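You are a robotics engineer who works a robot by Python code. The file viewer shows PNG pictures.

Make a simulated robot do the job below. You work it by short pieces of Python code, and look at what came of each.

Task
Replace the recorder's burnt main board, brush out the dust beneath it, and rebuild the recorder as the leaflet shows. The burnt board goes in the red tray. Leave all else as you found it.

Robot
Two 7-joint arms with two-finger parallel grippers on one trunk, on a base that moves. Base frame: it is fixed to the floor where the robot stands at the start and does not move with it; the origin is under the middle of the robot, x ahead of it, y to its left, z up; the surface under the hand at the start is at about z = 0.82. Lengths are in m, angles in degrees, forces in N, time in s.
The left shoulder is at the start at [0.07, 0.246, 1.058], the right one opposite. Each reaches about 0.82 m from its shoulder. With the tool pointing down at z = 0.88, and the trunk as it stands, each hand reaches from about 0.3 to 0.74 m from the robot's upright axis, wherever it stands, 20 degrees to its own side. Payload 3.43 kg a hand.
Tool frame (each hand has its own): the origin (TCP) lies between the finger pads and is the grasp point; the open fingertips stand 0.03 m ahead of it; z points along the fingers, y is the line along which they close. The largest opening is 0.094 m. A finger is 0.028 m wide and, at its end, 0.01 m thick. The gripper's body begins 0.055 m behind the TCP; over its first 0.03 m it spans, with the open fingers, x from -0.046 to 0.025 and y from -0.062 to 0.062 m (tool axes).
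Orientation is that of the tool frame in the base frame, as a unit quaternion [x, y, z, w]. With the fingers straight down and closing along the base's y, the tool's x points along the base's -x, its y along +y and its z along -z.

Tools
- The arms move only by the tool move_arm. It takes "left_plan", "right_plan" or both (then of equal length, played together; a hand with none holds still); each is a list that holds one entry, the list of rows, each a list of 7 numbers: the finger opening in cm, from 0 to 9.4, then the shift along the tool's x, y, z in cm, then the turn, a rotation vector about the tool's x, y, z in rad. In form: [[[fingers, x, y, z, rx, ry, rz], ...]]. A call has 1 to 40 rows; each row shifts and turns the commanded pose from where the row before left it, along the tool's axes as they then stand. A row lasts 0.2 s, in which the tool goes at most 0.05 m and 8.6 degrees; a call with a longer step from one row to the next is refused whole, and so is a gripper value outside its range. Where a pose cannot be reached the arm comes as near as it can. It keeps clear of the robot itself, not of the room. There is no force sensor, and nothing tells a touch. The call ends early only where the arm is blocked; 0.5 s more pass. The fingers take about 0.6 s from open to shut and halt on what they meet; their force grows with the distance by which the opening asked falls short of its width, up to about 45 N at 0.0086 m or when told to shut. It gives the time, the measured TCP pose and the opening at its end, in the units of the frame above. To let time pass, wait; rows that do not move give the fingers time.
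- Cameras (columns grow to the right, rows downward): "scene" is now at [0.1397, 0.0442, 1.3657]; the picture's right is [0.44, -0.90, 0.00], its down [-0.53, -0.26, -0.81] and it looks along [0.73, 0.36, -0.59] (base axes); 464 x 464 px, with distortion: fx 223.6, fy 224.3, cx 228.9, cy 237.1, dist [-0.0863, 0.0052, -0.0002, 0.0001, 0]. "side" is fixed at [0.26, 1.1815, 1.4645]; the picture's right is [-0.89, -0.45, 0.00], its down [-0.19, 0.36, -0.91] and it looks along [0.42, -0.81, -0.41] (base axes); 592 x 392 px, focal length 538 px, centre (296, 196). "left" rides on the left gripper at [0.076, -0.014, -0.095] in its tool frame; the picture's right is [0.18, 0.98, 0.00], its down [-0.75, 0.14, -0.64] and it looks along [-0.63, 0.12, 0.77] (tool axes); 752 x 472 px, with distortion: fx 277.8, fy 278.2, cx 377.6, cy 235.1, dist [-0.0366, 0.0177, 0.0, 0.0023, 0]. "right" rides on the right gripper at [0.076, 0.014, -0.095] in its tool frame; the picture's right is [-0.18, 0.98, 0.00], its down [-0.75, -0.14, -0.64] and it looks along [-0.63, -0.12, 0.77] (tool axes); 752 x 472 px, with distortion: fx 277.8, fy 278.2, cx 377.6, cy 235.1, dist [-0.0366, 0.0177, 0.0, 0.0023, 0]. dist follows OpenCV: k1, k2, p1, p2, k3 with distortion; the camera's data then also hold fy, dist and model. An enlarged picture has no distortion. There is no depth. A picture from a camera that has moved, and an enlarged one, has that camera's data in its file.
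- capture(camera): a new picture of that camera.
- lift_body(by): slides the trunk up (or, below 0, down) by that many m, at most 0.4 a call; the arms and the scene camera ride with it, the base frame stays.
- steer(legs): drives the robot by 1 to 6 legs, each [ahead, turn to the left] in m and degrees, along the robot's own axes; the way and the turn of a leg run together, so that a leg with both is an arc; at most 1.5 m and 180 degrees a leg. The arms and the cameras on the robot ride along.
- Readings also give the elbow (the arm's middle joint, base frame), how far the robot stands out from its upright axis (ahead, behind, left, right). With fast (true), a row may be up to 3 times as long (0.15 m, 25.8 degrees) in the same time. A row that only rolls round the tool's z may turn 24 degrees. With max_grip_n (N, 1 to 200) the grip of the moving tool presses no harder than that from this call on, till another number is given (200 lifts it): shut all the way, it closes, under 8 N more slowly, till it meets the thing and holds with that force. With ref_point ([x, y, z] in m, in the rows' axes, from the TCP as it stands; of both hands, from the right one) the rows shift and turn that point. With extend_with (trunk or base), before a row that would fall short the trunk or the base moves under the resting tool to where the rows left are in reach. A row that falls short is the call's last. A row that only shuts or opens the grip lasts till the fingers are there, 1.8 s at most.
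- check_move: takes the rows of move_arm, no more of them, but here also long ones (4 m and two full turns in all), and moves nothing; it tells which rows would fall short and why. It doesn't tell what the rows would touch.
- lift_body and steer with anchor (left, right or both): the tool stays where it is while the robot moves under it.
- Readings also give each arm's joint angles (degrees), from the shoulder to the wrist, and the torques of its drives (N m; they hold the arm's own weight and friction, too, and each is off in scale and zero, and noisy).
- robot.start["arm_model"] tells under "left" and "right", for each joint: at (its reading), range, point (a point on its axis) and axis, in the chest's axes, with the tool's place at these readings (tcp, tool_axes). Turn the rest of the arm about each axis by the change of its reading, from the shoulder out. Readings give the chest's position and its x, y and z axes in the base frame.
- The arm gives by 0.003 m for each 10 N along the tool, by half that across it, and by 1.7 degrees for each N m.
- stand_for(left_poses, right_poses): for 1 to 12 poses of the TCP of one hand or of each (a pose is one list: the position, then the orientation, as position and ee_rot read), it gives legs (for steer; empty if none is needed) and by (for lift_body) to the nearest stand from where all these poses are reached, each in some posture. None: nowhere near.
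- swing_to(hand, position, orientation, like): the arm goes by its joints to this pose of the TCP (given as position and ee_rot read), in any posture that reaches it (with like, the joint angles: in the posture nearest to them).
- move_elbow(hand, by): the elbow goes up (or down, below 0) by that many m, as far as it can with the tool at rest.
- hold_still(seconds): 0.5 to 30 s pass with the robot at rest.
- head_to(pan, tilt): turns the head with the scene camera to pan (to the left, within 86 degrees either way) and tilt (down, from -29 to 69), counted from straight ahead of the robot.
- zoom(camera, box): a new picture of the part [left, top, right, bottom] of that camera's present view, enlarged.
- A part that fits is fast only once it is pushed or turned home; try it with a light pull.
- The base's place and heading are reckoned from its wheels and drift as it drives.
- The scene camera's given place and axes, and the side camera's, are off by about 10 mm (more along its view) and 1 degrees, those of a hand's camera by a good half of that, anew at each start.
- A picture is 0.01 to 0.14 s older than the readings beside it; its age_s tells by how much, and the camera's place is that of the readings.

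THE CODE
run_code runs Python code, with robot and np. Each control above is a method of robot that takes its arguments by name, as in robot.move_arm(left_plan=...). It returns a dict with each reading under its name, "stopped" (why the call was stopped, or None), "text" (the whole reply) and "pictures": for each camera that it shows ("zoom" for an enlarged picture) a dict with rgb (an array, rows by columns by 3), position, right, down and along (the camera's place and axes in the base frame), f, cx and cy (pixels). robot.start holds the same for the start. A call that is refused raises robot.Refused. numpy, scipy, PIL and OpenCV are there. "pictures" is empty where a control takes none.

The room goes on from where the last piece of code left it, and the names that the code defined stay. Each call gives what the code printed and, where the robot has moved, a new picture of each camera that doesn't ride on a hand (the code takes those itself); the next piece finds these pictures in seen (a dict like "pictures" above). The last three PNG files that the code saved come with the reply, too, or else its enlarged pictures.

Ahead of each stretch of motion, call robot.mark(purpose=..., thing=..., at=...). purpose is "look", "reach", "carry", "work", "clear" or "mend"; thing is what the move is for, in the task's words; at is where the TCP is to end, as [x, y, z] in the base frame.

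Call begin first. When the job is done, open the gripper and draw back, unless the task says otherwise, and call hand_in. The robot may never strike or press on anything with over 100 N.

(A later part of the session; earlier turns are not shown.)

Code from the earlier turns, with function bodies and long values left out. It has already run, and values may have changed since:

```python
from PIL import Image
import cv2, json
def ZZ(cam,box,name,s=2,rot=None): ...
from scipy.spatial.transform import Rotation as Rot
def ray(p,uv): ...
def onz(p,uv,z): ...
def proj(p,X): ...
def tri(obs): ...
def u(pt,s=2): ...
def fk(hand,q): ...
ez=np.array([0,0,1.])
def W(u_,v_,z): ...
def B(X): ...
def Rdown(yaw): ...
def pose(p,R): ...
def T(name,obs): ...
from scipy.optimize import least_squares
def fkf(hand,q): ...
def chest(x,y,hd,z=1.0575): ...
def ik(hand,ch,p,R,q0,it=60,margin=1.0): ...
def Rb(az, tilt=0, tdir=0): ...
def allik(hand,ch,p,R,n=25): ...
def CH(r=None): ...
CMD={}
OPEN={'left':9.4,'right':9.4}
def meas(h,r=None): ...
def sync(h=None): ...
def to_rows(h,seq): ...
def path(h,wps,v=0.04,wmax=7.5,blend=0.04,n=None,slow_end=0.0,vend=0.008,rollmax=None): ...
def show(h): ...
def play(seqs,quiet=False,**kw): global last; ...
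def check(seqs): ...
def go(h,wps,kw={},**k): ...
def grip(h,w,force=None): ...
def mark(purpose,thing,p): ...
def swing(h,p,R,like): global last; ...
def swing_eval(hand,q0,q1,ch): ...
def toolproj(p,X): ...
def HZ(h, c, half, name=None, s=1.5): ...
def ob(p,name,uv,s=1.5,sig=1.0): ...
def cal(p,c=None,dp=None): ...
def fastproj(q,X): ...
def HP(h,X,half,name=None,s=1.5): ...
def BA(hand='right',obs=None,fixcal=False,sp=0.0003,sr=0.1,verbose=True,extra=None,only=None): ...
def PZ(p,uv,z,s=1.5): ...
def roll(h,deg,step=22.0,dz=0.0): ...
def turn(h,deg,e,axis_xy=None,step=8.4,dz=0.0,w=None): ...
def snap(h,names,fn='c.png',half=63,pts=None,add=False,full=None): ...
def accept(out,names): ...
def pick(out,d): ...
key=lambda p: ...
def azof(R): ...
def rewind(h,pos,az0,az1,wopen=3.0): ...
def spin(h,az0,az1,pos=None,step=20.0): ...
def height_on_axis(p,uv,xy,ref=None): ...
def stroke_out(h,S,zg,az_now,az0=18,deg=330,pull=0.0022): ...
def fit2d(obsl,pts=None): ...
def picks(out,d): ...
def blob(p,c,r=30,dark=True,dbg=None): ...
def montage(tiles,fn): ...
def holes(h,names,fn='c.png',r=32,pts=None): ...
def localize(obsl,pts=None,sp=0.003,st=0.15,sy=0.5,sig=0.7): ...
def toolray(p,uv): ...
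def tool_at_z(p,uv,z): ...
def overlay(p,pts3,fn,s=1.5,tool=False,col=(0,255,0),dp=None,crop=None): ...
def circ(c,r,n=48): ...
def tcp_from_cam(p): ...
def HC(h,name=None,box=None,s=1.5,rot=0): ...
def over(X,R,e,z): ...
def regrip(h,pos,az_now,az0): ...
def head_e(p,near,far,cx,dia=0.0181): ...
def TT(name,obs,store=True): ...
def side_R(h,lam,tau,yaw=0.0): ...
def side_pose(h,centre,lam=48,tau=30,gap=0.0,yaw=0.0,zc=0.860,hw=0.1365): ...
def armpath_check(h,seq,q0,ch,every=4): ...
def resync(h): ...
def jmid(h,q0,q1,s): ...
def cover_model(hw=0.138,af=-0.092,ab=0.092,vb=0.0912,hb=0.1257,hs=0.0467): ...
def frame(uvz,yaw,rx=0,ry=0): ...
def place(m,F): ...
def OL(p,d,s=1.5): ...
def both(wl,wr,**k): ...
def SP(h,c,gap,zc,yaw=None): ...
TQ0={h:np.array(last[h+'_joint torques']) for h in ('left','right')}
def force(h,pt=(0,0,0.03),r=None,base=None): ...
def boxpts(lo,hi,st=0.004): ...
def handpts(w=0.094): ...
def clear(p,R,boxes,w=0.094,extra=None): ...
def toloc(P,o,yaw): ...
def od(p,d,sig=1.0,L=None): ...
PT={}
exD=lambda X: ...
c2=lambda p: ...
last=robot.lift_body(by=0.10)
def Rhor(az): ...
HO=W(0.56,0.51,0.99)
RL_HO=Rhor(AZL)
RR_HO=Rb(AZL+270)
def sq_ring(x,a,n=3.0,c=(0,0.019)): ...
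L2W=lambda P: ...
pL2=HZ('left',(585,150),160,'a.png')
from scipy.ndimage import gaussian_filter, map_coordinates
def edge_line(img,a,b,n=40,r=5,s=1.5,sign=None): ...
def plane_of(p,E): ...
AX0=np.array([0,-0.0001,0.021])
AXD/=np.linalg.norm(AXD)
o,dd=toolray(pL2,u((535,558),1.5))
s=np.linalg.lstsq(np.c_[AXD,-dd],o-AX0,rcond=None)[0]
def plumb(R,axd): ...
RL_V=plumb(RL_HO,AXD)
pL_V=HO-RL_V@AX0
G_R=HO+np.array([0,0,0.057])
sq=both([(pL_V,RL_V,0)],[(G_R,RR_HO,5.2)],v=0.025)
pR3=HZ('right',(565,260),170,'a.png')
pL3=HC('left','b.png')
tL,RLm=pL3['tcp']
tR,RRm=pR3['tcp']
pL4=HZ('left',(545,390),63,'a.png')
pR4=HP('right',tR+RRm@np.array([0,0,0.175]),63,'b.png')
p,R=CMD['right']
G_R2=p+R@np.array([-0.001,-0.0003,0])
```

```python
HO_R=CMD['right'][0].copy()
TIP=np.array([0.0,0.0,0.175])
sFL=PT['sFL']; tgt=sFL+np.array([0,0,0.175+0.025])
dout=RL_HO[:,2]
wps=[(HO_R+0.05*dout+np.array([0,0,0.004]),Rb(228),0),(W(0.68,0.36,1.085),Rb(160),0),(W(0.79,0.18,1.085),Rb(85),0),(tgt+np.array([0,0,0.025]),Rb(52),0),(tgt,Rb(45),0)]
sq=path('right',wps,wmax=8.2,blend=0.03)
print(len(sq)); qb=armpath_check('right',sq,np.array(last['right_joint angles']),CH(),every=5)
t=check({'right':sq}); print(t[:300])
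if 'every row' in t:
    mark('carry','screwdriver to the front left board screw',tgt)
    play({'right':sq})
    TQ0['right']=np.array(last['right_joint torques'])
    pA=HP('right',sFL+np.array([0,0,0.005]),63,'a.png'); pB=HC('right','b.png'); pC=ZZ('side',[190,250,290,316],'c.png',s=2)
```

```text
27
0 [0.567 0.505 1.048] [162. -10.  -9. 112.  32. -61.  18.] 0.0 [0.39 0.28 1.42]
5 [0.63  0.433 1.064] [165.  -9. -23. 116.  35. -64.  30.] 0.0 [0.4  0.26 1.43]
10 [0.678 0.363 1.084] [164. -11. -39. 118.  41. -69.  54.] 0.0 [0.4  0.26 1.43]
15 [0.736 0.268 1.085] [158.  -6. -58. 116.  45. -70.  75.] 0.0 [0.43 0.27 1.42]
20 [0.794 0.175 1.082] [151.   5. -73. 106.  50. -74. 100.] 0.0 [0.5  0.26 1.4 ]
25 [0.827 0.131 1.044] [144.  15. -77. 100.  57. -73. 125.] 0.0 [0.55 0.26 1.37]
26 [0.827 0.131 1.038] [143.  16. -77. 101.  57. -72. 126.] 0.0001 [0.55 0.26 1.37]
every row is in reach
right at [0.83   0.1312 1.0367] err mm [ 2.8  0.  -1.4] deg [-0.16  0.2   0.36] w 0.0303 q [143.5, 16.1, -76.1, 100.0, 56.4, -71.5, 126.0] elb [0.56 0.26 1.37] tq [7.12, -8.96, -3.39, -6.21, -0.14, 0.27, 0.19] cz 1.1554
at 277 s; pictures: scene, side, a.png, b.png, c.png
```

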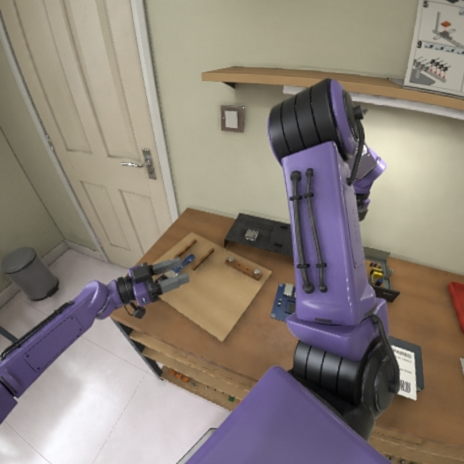

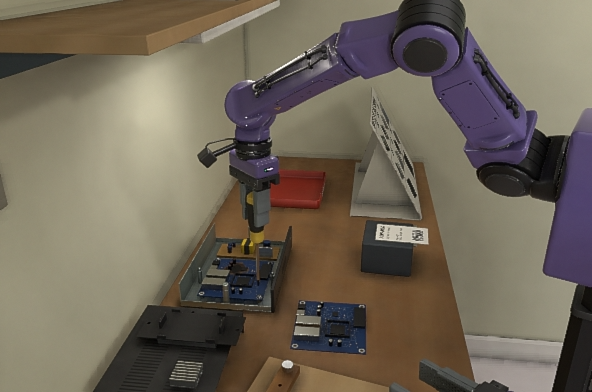

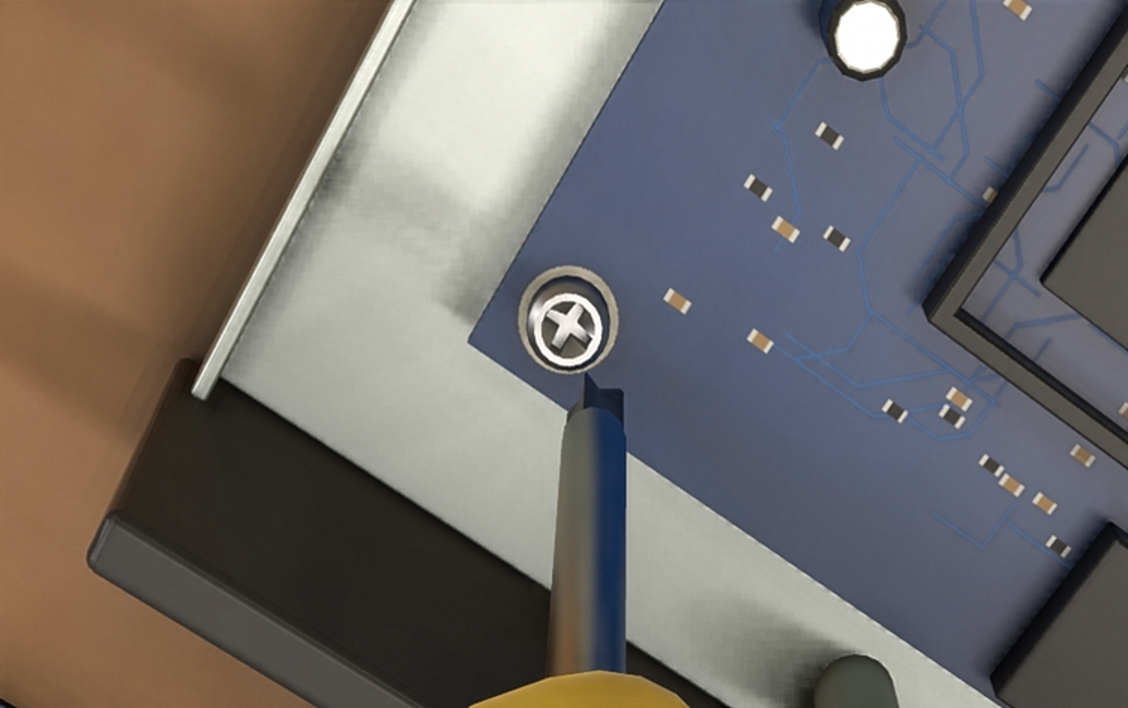

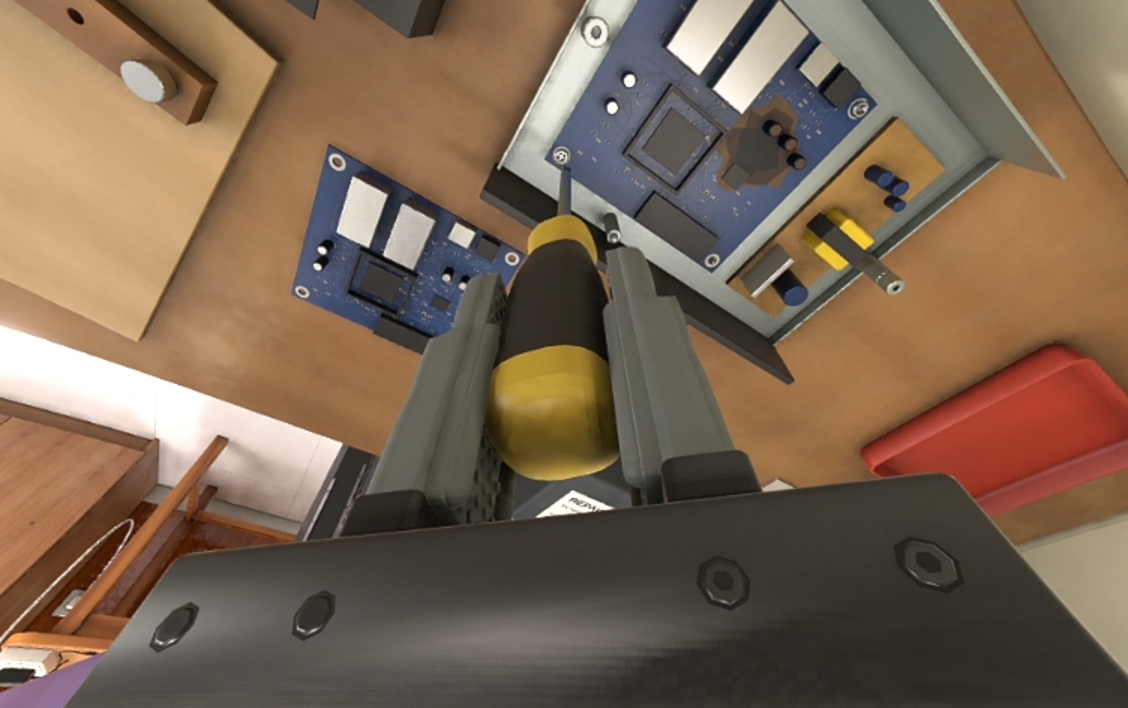

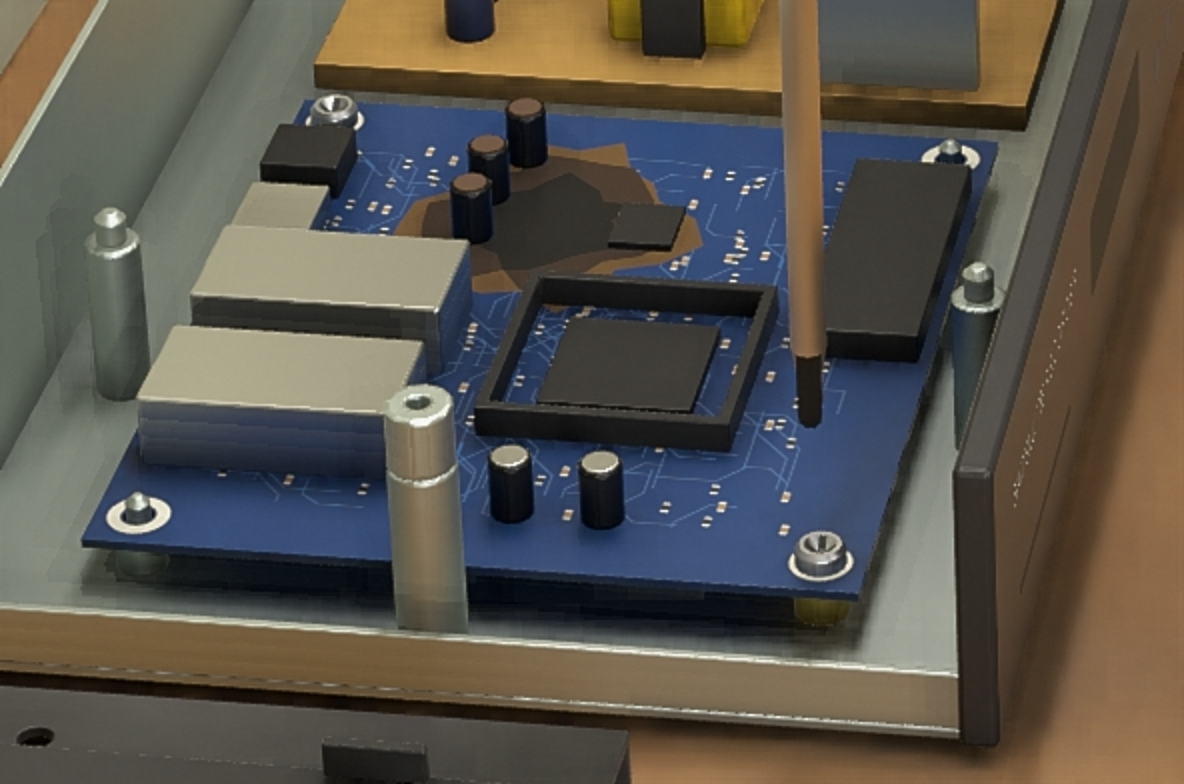

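```python
PT['postL']=W(0.8894,0.1524,0.877)
def fitcam(p,obs,s=2,sp=0.012,sr=1.2):
    def mk(d):
        q=dict(p); R=np.stack([p['right'],p['down'],p['along']],1); R=cv2.Rodrigues(d[3:].copy())[0]@R
        q['position']=np.array(p['position'])+d[:3]; q['right'],q['down'],q['along']=R.T; return q
    def res(d):
        q=mk(d); return np.concatenate([(fastproj(q,PT[n])[0]-np.array(u(uv,s)))/1.0 for n,uv in obs.items()]+[d[:3]/sp,d[3:]/np.radians(sr)])
    r=least_squares(res,np.zeros(6),x_scale=0.01); print('res',r.fun[:2*len(obs)].round(1),'d',r.x.round(4)); return mk(r.x),r.x
qC,dSide=fitcam(pC,{'sFL':(822,541),'rFR':(950,158),'rBL':(138,514),'sBR':(334,103),'bpF':(978,267),'bpB':(110,213),'postL':(419,402)})
pics={n:HP('right',PT[n],63) for n in ('sBR','rFR','postR','postL')}
tiles=[]
for n,p in list(pics.items())+[('sFL',pA)]:
    c=fastproj(cal(p),PT[n])[0]; x0,y0=int(c[0])-60,int(c[1])-60
    im=cv2.resize(np.pad(p['rgb'],((100,100),(100,100),(0,0)))[y0+100:y0+220,x0+100:x0+220],None,fx=3,fy=3,interpolation=cv2.INTER_CUBIC)
    cv2.drawMarker(im,(int((c[0]-x0+0.5)*3),int((c[1]-y0+0.5)*3)),(0,255,0),0,10); tiles.append(im); print(n,x0,y0,c.round(1))
Image.fromarray(np.hstack(tiles)).save('a.png')
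im=cv2.resize(pA['rgb'][160:300,320:460],None,fx=6,fy=6,interpolation=cv2.INTER_CUBIC); Image.fromarray(im).save('b.png')
```

```text
res [-0.7  3.5 -0.1 -1.6  0.6 -1.2  0.4  0.  -0.2 -0.2 -1.4  2.1  1.4 -2.5] d [-0.022   0.0006  0.0012 -0.0009 -0.002   0.0132]
sBR 317 174 [377.8 234. ]
rFR 313 177 [373.3 237.2]
postR 317 175 [377.7 235.9]
postL 316 96 [376.6 156.5]
sFL 317 169 [377.6 229.3]
at 277 s; pictures: a.png, b.png
```

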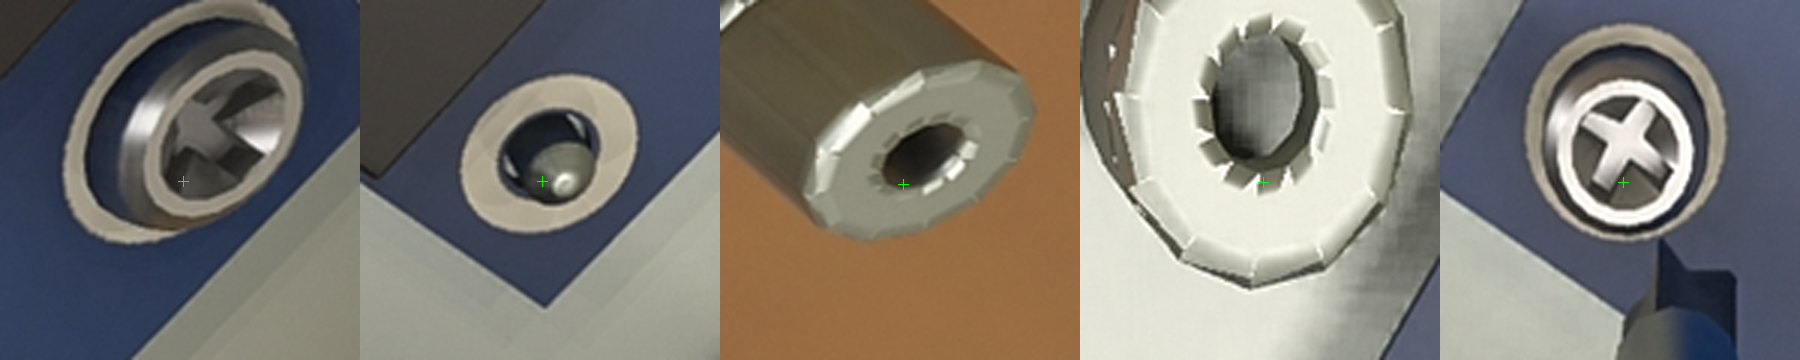

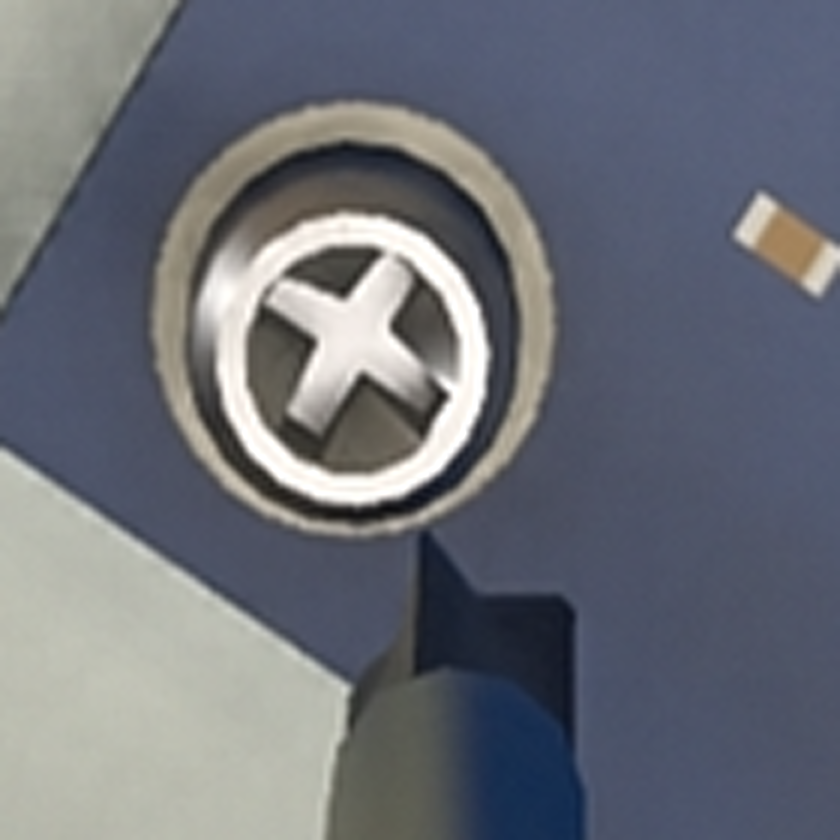

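```python
obsl=[(pics['sBR'],'sBR',np.array([391.2,217.8])),(pics['rFR'],'rFR',np.array([375.5,227.8])),(pics['postR'],'postR',np.array([383.5,225.2])),(pA,'sFL',np.array([378.3,219.2])),(pA,'rFL',np.array([378.7,212.5]))]
t_,R_,dp=localize(obsl)
print('true TCP',B(t_).round(4),'cmd',B(CMD['right'][0]).round(4))
qA=cal(pA,dp=dp)
c6=lambda x,y:(320+x/6-0.5+1/12,160+y/6-0.5+1/12)
o1,d1=qA['position'],ray(qA,c6(463,640))[0]; o2,d2=qC['position'],ray(qC,u((810,424),2))[0]
s=np.linalg.lstsq(np.c_[d1,-d2],o2-o1,rcond=None)[0]; X1,X2=o1+s[0]*d1,o2+s[1]*d2
print('tip',B(X1).round(4),B(X2).round(4),'tool',(R_.T@(X1-t_)).round(4),(R_.T@(X2-t_)).round(4))
zt=X1[2]
a=B(onz(qA,np.array([c6(422,530),c6(572,600)]),zt+0.001)); dv=a[0]-a[1]; print('blade az',(np.degrees(np.arctan2(dv[1],dv[0]))-45)%90,'r',np.linalg.norm(dv)/2**.5)
a=B(onz(qA,np.array([c6(398,262),c6(303,425),c6(272,288),c6(440,398)]),0.837))
for dv in (a[0]-a[1],a[2]-a[3]): print('cross az',np.degrees(np.arctan2(dv[1],dv[0]))%90,np.linalg.norm(dv))
a=B(onz(qA,np.array([c6(218,358),c6(488,358),c6(247,358),c6(459,358),c6(190,330),c6(520,330)]),0.838)); print([np.linalg.norm(a[i]-a[i+1]).round(4) for i in (0,2,4)])
# shaft line
img=gaussian_filter(pA['rgb'].astype(float),(0.8,0.8,0))
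E1=edge_line(img,(563,440),(549,660),r=3); E2=edge_line(img,(626,440),(626,660),r=3)
n1,s1=plane_of(pA,E1); n2,s2=plane_of(pA,E2); print(s1,s2)
d=np.cross(n1,n2); d/=np.linalg.norm(d); d*=np.sign(d[2]); print('dir',d)
o=toolray(pA,E1[0])[0]; mid=toolray(pA,(E1[20]+E2[20])/2)[1]; n1*=np.sign(n1@mid); n2*=np.sign(n2@mid)
for z in (0.11,0.14,0.175): print(np.linalg.solve(np.array([n1,n2,[0,0,1]]),[0.003+n1@o,0.003+n2@o,z]).round(4))
```

```text
loc corr mm [-0.83  0.59 -1.58] +- [0.49 0.31 0.42] deg [-0.51  0.32  0.  ] res px 2.2
true TCP [0.8289 0.1322 1.0358] cmd [0.8272 0.1312 1.0381]
tip [0.8281 0.1285 0.8616] [0.8288 0.1288 0.8614] tool [-0.0005  0.0014  0.1743] [0.0001 0.0016 0.1744]
blade az 54.82628196010228 r 0.0028722838469271007
cross az 1.456325632730131 0.004833439697583179
cross az 2.1008170888940185 0.005274022105426832
[np.float64(0.0072), np.float64(0.0057), np.float64(0.0088)]
0.06689789600529186 0.10213457935887188
dir [-0.0038  0.0109  0.9999]
[0.0011 0.001  0.11  ]
[0.001  0.0013 0.14  ]
[0.0009 0.0017 0.175 ]
at 277 s; pictures: none, as the robot has not moved
```

```python
TIP=np.array([0.0003,0.0016,0.1743])
def tipat(X,R): return np.array(X)-R@TIP
def ringfit(p,X,rings,rng_mm=3.5,ang=(-125,125),fn=None,crop=75):
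    """find the world xy of concentric rings [(r,z,sign)], using the arc that faces the camera"""
    q=cal(p); g=gaussian_filter(p['rgb'].astype(float).mean(2),0.9); dc=q['position']-X; a0=np.arctan2(dc[1],dc[0])
    th=a0+np.radians(np.linspace(*ang,70)); C=np.c_[np.cos(th),np.sin(th),0*th]
    def sc(d):
        s=0
        for r,z,sg in rings:
            c=np.array([X[0]+d[0],X[1]+d[1],z]); a=fastproj(q,c+C*(r-0.0002)); b=fastproj(q,c+C*(r+0.0002))
            v=sg*(map_coordinates(g,[a[:,1],a[:,0]],order=1)-map_coordinates(g,[b[:,1],b[:,0]],order=1)); s+=np.clip(v,-10,30).mean()
        return s
    gr=np.arange(-rng_mm,rng_mm+0.01,0.25)/1000; best=max(((sc((a,b)),a,b) for a in gr for b in gr))
    gr=np.arange(-0.3,0.31,0.05)/1000; best=max(((sc((best[1]+a,best[2]+b)),best[1]+a,best[2]+b) for a in gr for b in gr))
    Y=np.array([X[0]+best[1],X[1]+best[2],X[2]])
    if fn:
        t,R=p['tcp']; c=fastproj(q,Y)[0]; s=5
        polys=[circ(np.array([Y[0],Y[1],z]),r) for r,z,sg in rings]+[[t+R@TIP]]
        overlay(p,polys,fn,s=s,crop=[int((c[0]-crop)*s),int((c[1]-crop)*s),int((c[0]+crop)*s),int((c[1]+crop)*s)])
    return Y,best[0]
Y,s=ringfit(pA,sFL,[(0.0055,0.8356+0.0016,1),(0.0036,0.8381+0.0016,1)],fn='c.png'); print(B(Y),s)
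R=Rb(82.3); tgt=tipat(sFL+np.array([0,0,0.004]),R)+np.array([0,0,0.0015])
mark('reach','front left board screw',tgt)
go('right',[(tgt,R,0)],v=0.02)
pA=HP('right',sFL,63); pC=ZZ('side',[210,268,300,328],'b.png',s=2)
Y,s=ringfit(pA,sFL,[(0.0055,0.8356+0.001,1),(0.0036,0.8381+0.001,1)],fn='a.png'); t,R=pA['tcp']; print(B(Y),s,'tip-screw mm',(B(t+R@TIP-Y)*1000).round(2))
```

```text
[0.829  0.1323 0.8381] 57.91031770515147
right at [0.8265 0.1313 1.0177] err mm [ 0.9  0.2 -0.2] deg [ 0.06 -0.1   0.22] w 0.0303 q [147.6, 18.8, -72.7, 101.5, 49.2, -64.6, 89.6] elb [0.56 0.24 1.38] tq [7.59, -9.91, -2.58, -5.73, -0.23, 0.11, 0.11] cz 1.1584
[0.8273 0.1336 0.8381] 51.005550840110246 tip-screw mm [ 1.13 -1.28  5.02]
at 279 s; pictures: scene, side, c.png, b.png, a.png
```

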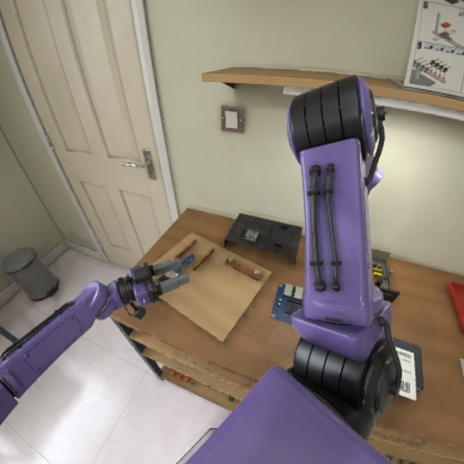

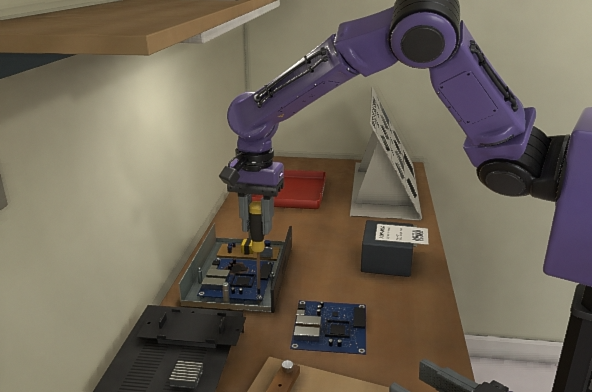

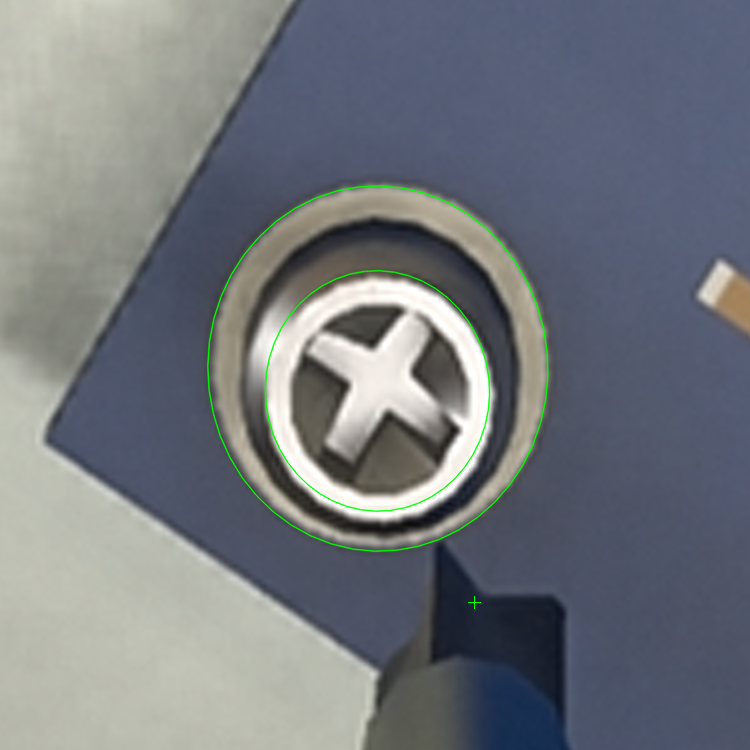

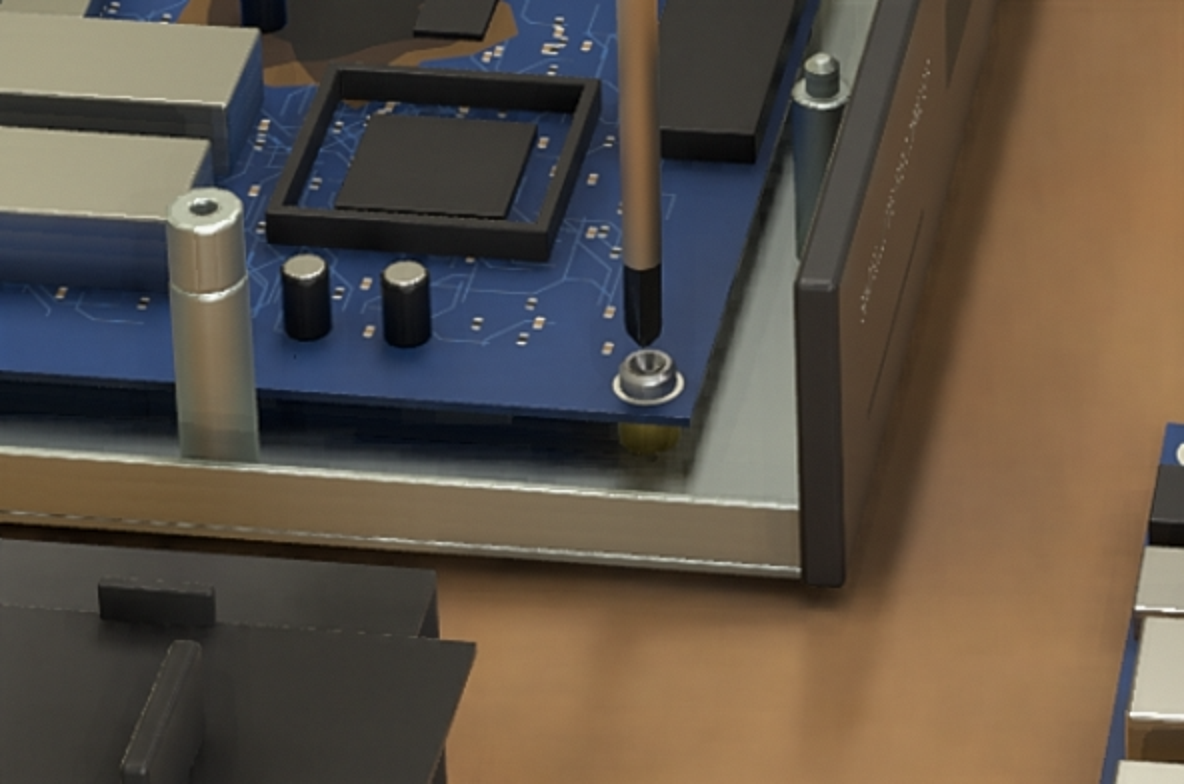

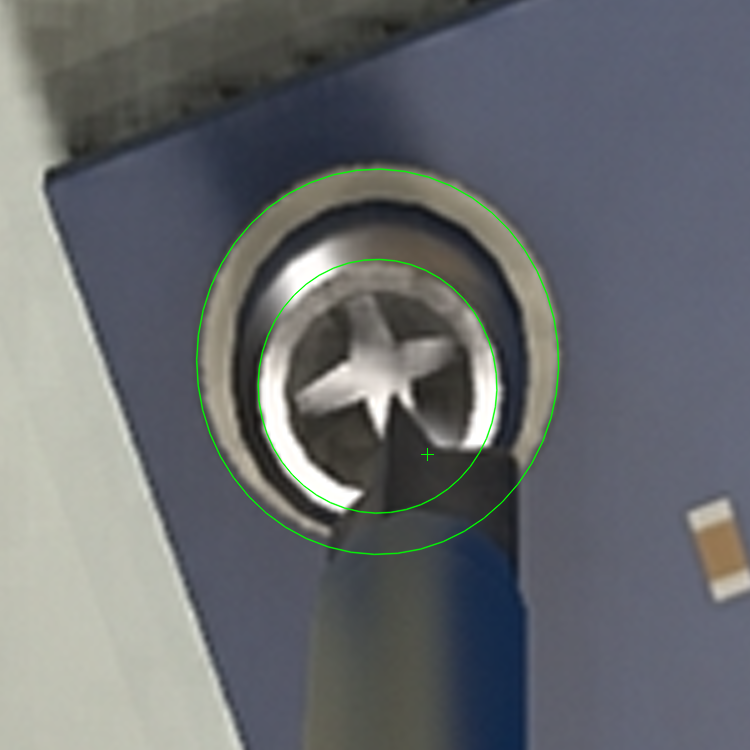

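```python
TQ0['right']=np.array(last['right_joint torques'])
p,R=CMD['right']; p1=p+W(-0.001,0.0014,-0.0005); p2=p1+np.array([0,0,-0.006])
mark('work','front left board screw',p2)
play({'right':[(p1,R,0),(p1+np.array([0,0,-0.001]),R,0),(p1+np.array([0,0,-0.003]),R,0),(p1+np.array([0,0,-0.005]),R,0),(p2,R,0)]})
print('force',force('right',TIP))
def look_screw(X,box=[210,268,300,328],dz=0.0005):
    global pA,pC
    pA=HP('right',X,63); pC=ZZ('side',box,'b.png',s=2)
    Y,s=ringfit(pA,X,[(0.0055,0.8356+dz,1)],fn='a.png'); t,R=pA['tcp']; e=B(t+R@TIP-Y); print('screw',B(Y).round(4),round(s),'tip-screw mm',(e*1000).round(2)); return e
look_screw(sFL)
```

```text
right at [0.8252 0.1325 1.0126] err mm [0.7 0.  1.2] deg [ 0.12 -0.2   0.22] w 0.0303 q [147.4, 19.0, -72.3, 102.1, 49.3, -63.5, 89.0] elb [0.56 0.24 1.37] tq [7.27, -8.65, -2.94, -4.92, -0.3, 0.06, 0.15] cz 1.1584
force [-0.2 -0.4 -2.4]
screw [0.828  0.1327 0.8381] 30 tip-screw mm [0.02 0.17 0.18]
at 280 s; pictures: scene, side, b.png, a.png
```

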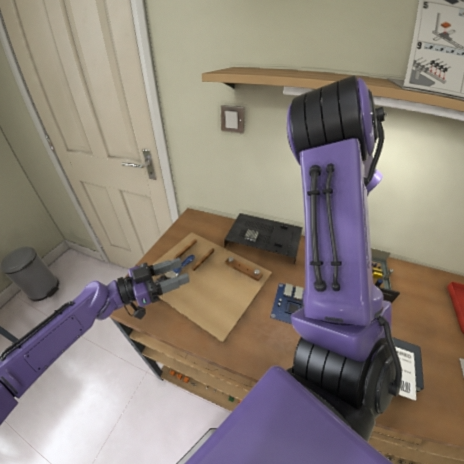

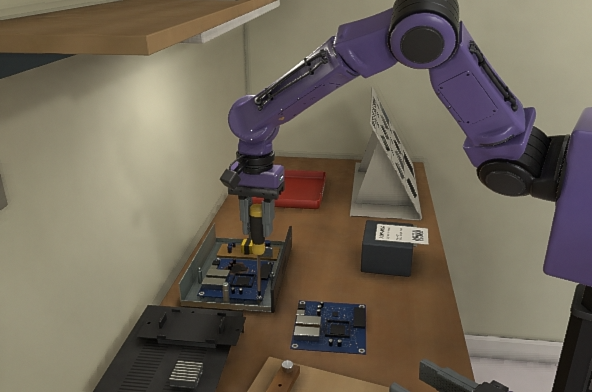

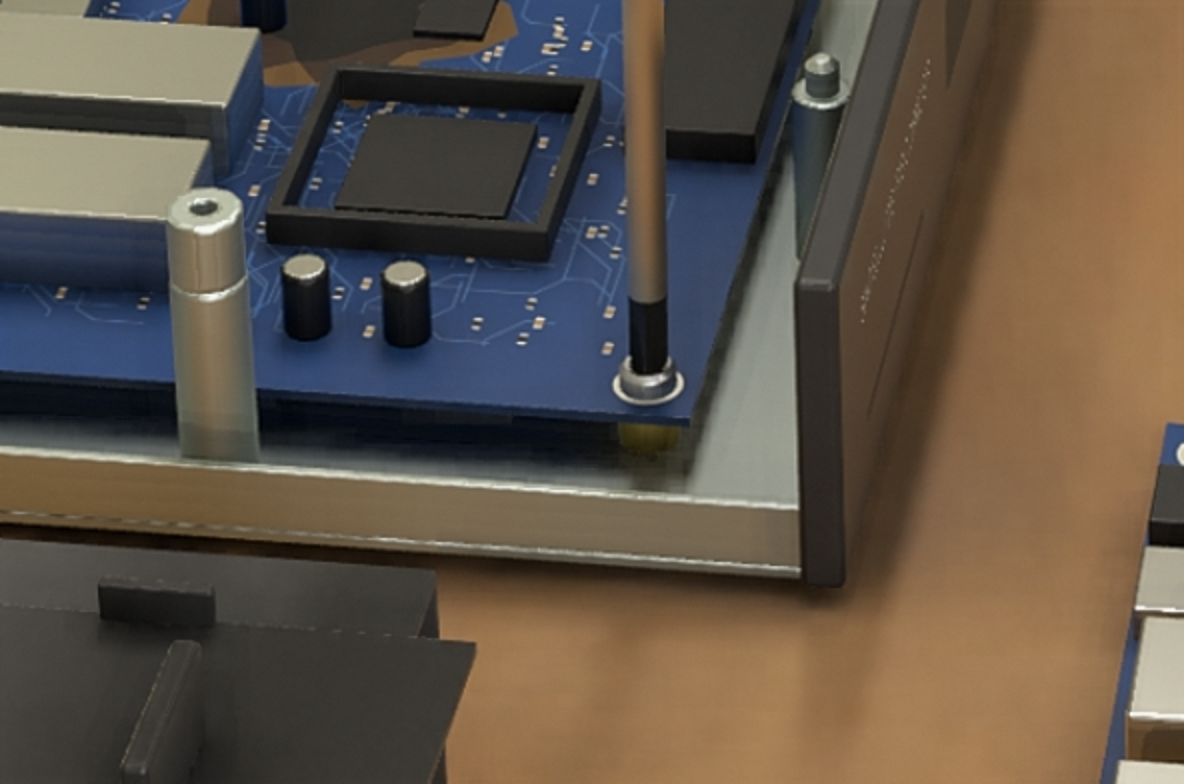

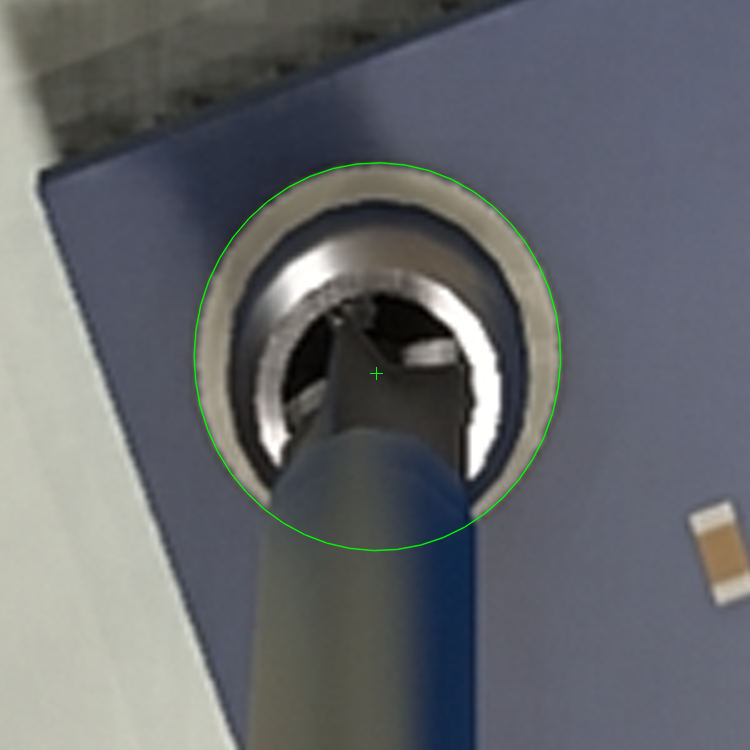

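```python
def az_of(R): x=B(R[:,0]); return np.degrees(np.arctan2(x[1],x[0]))%360
def roll_rows(deg,step):
    n=max(1,int(np.ceil(abs(deg)/step-0.9))); ww=np.ones(n+2); ww[0]=ww[-1]=0.45
    return ww/ww.sum()*deg
def stroke(items,h='right',ref=None,quiet=False,**kw):
    """items: ('move',world vector,n) or ('roll',deg anticlockwise from above,step); about the tip"""
    global last
    ref=TIP if ref is None else ref
    p,R=CMD[h]; c=p+R@ref; rows=[]
    for it in items:
        if it[0]=='move':
            for k in range(it[2]):
                d=np.array(it[1],float)/it[2]; rows.append([OPEN[h],*(R.T@d*100),0,0,0]); c=c+d
        else:
            for a in roll_rows(it[1],it[2]):
                rows.append([OPEN[h],0,0,0,0,0,-np.radians(a)]); R=R@Rot.from_euler('z',-a,degrees=True).as_matrix()
    rows=[[float(x) for x in r] for r in rows]
    assert len(rows)<=40,len(rows)
    r=robot.move_arm(**{h+'_plan':[rows]},ref_point=[float(x) for x in ref],**kw); last=r
    CMD[h]=(c-R@ref,R)
    if r['stopped']: print('STOPPED',r['stopped'],r['text']); sync(h)
    if not quiet: show(h); print('az',round(az_of(R),1),'force',force(h,ref))
    return r
mark('work','front left board screw (unscrew)',CMD['right'][0]+np.array([0,0,-0.0025]))
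stroke([('move',[0,0,-0.0025],1),('roll',60,10)])
look_screw(sFL)
```

```text
right at [0.8253 0.1293 1.013 ] err mm [-0.1 -1.9  4.1] deg [ 0.18 -0.62  0.38] w 0.0303 q [156.0, 22.0, -69.8, 102.0, 36.0, -59.2, 35.5] elb [0.56 0.2  1.39] tq [5.55, -8.33, -1.15, -3.86, -0.33, 0.0, 0.13] cz 1.159
az 142.3 force [-0.3 -0.  -6.2]
screw [0.8277 0.1333 0.8381] 30 tip-screw mm [ 0.3  -0.55  0.23]
at 282 s; pictures: scene, side, b.png, a.png
```

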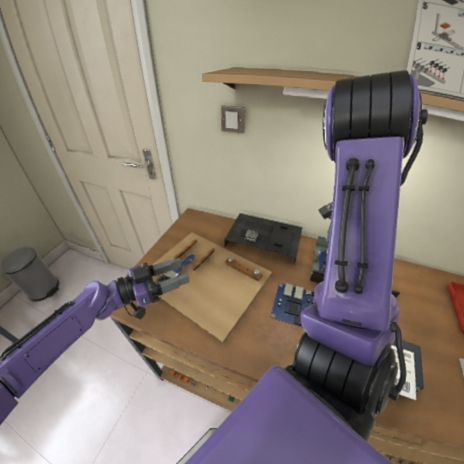

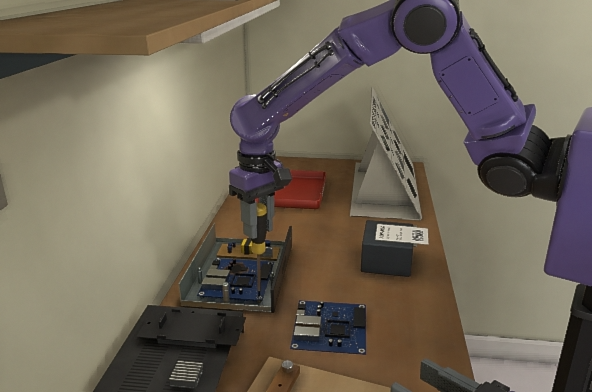

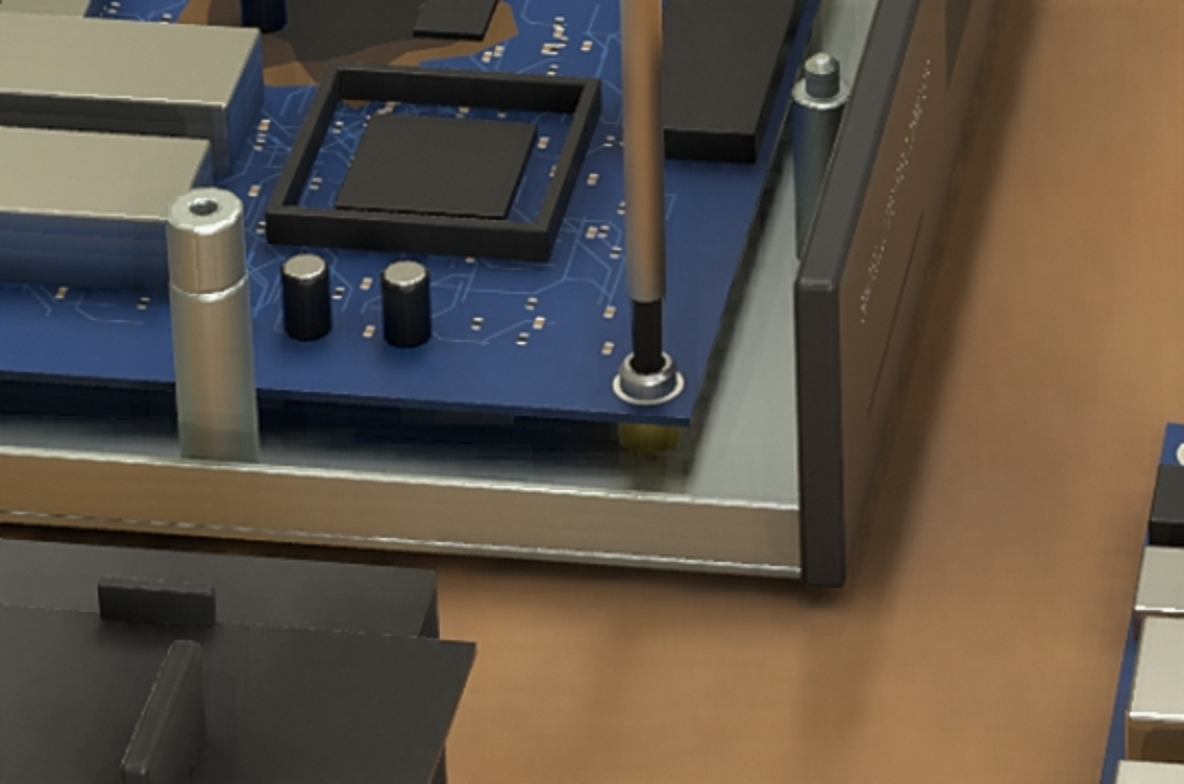

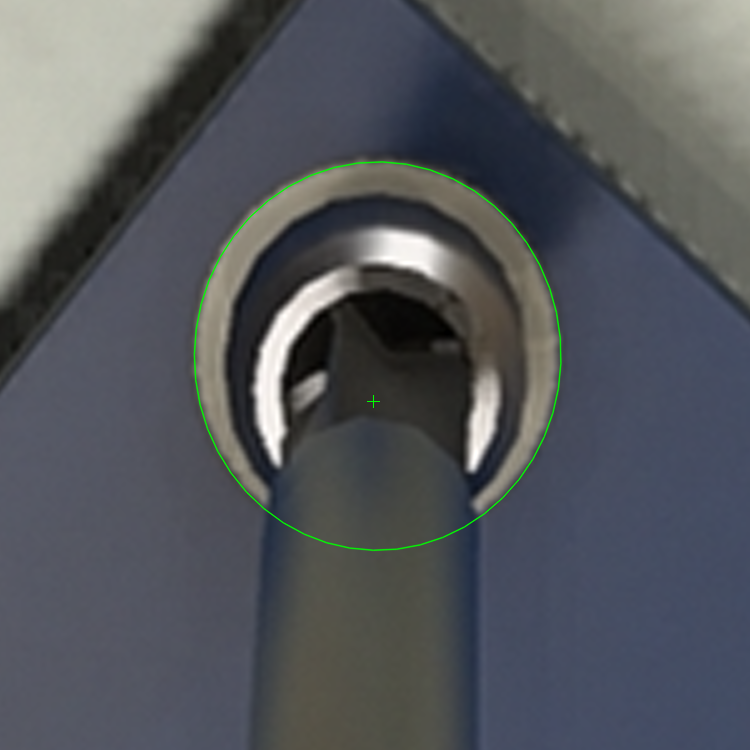

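```python
stroke([('move',W(0,0.0006,0.0012),1),('roll',197,14)])
look_screw(sFL)
```

```text
right at [0.8293 0.1352 1.0125] err mm [2.8 0.4 2.4] deg [-0.36  0.01  0.17] w 0.0303 q [162.0, 24.5, -67.0, 100.9, 24.9, -58.8, -152.9] elb [0.55 0.17 1.39] tq [4.62, -8.94, 0.61, -4.68, -0.13, 0.14, 0.15] cz 1.1576
az 339.3 force [ 0.   0.8 -5. ]
screw [0.8291 0.1314 0.8381] 30 tip-screw mm [-0.74  0.43  0.3 ]
at 286 s; pictures: scene, side, b.png, a.png
```

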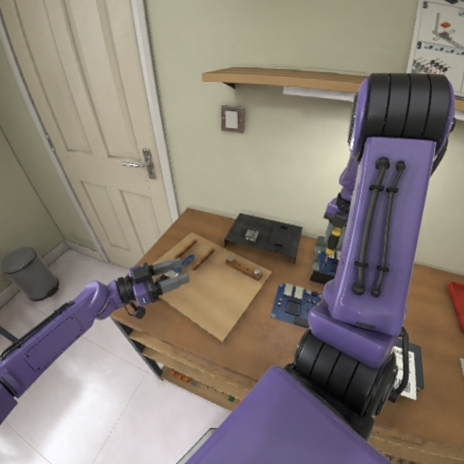

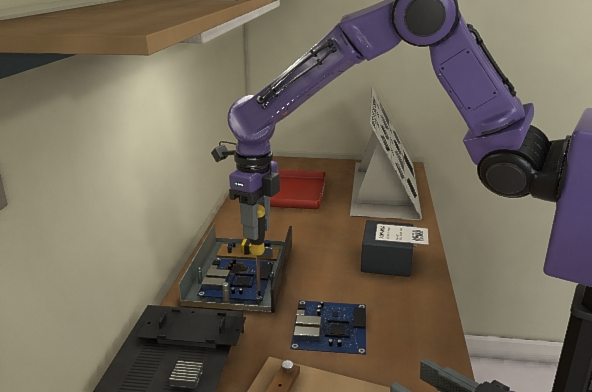

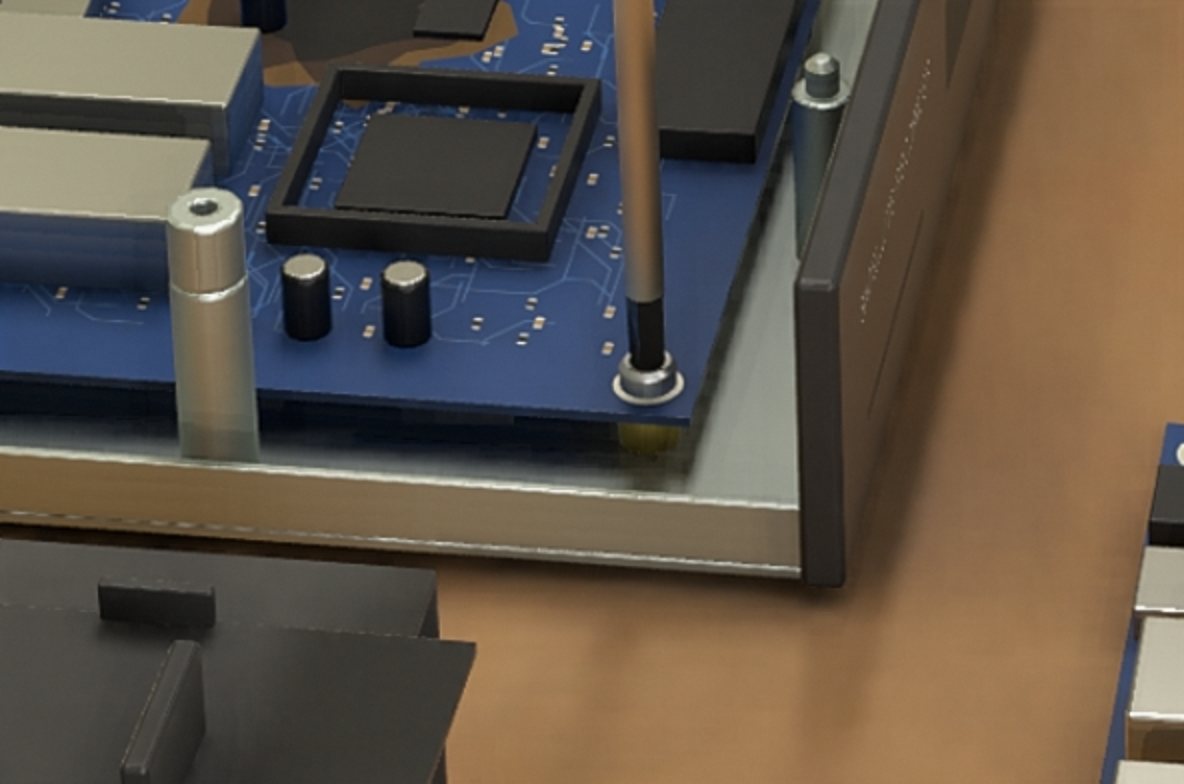

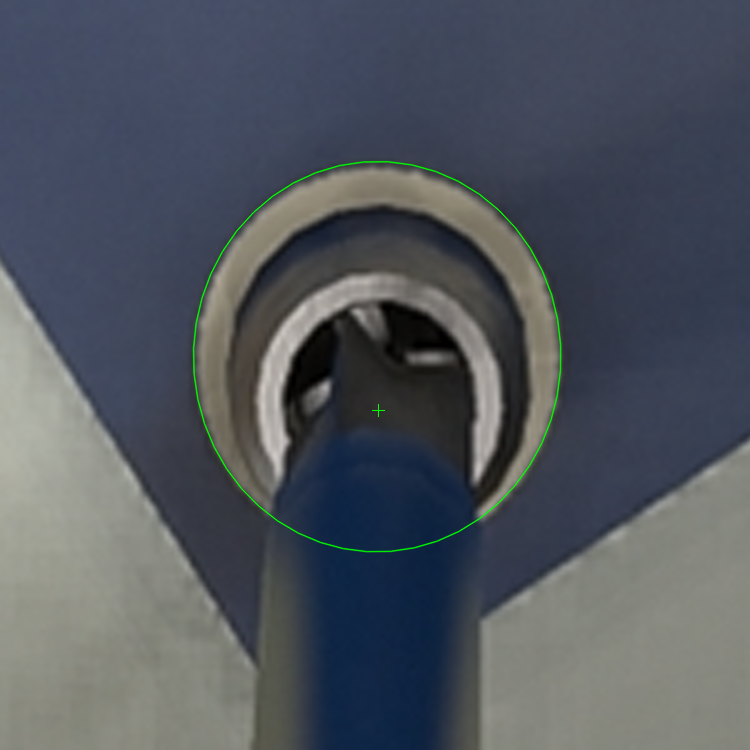

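```python
C_IN=CMD['right'][0]+CMD['right'][1]@TIP; print(B(C_IN))
stroke([('move',[0,0,0.004],1),('move',[0,0,0.004],1),('roll',-270,22)])
look_screw(sFL)
```

```text
[0.8262 0.1332 0.8358]
right at [0.8263 0.1326 1.0167] err mm [ 1.7 -0.9 -1.4] deg [-0.05  0.1   0.32] w 0.0303 q [127.7, 14.1, -80.8, 101.4, 77.6, -79.7, 93.7] elb [0.57 0.31 1.32] tq [8.94, -6.9, -5.47, -4.5, -0.19, 0.29, 0.13] cz 1.1578
az 69.3 force [ 0.5 -1.1  0.2]
screw [0.8292 0.1312 0.8381] 30 tip-screw mm [-0.2  -0.4   4.69]
at 290 s; pictures: scene, side, b.png, a.png
```

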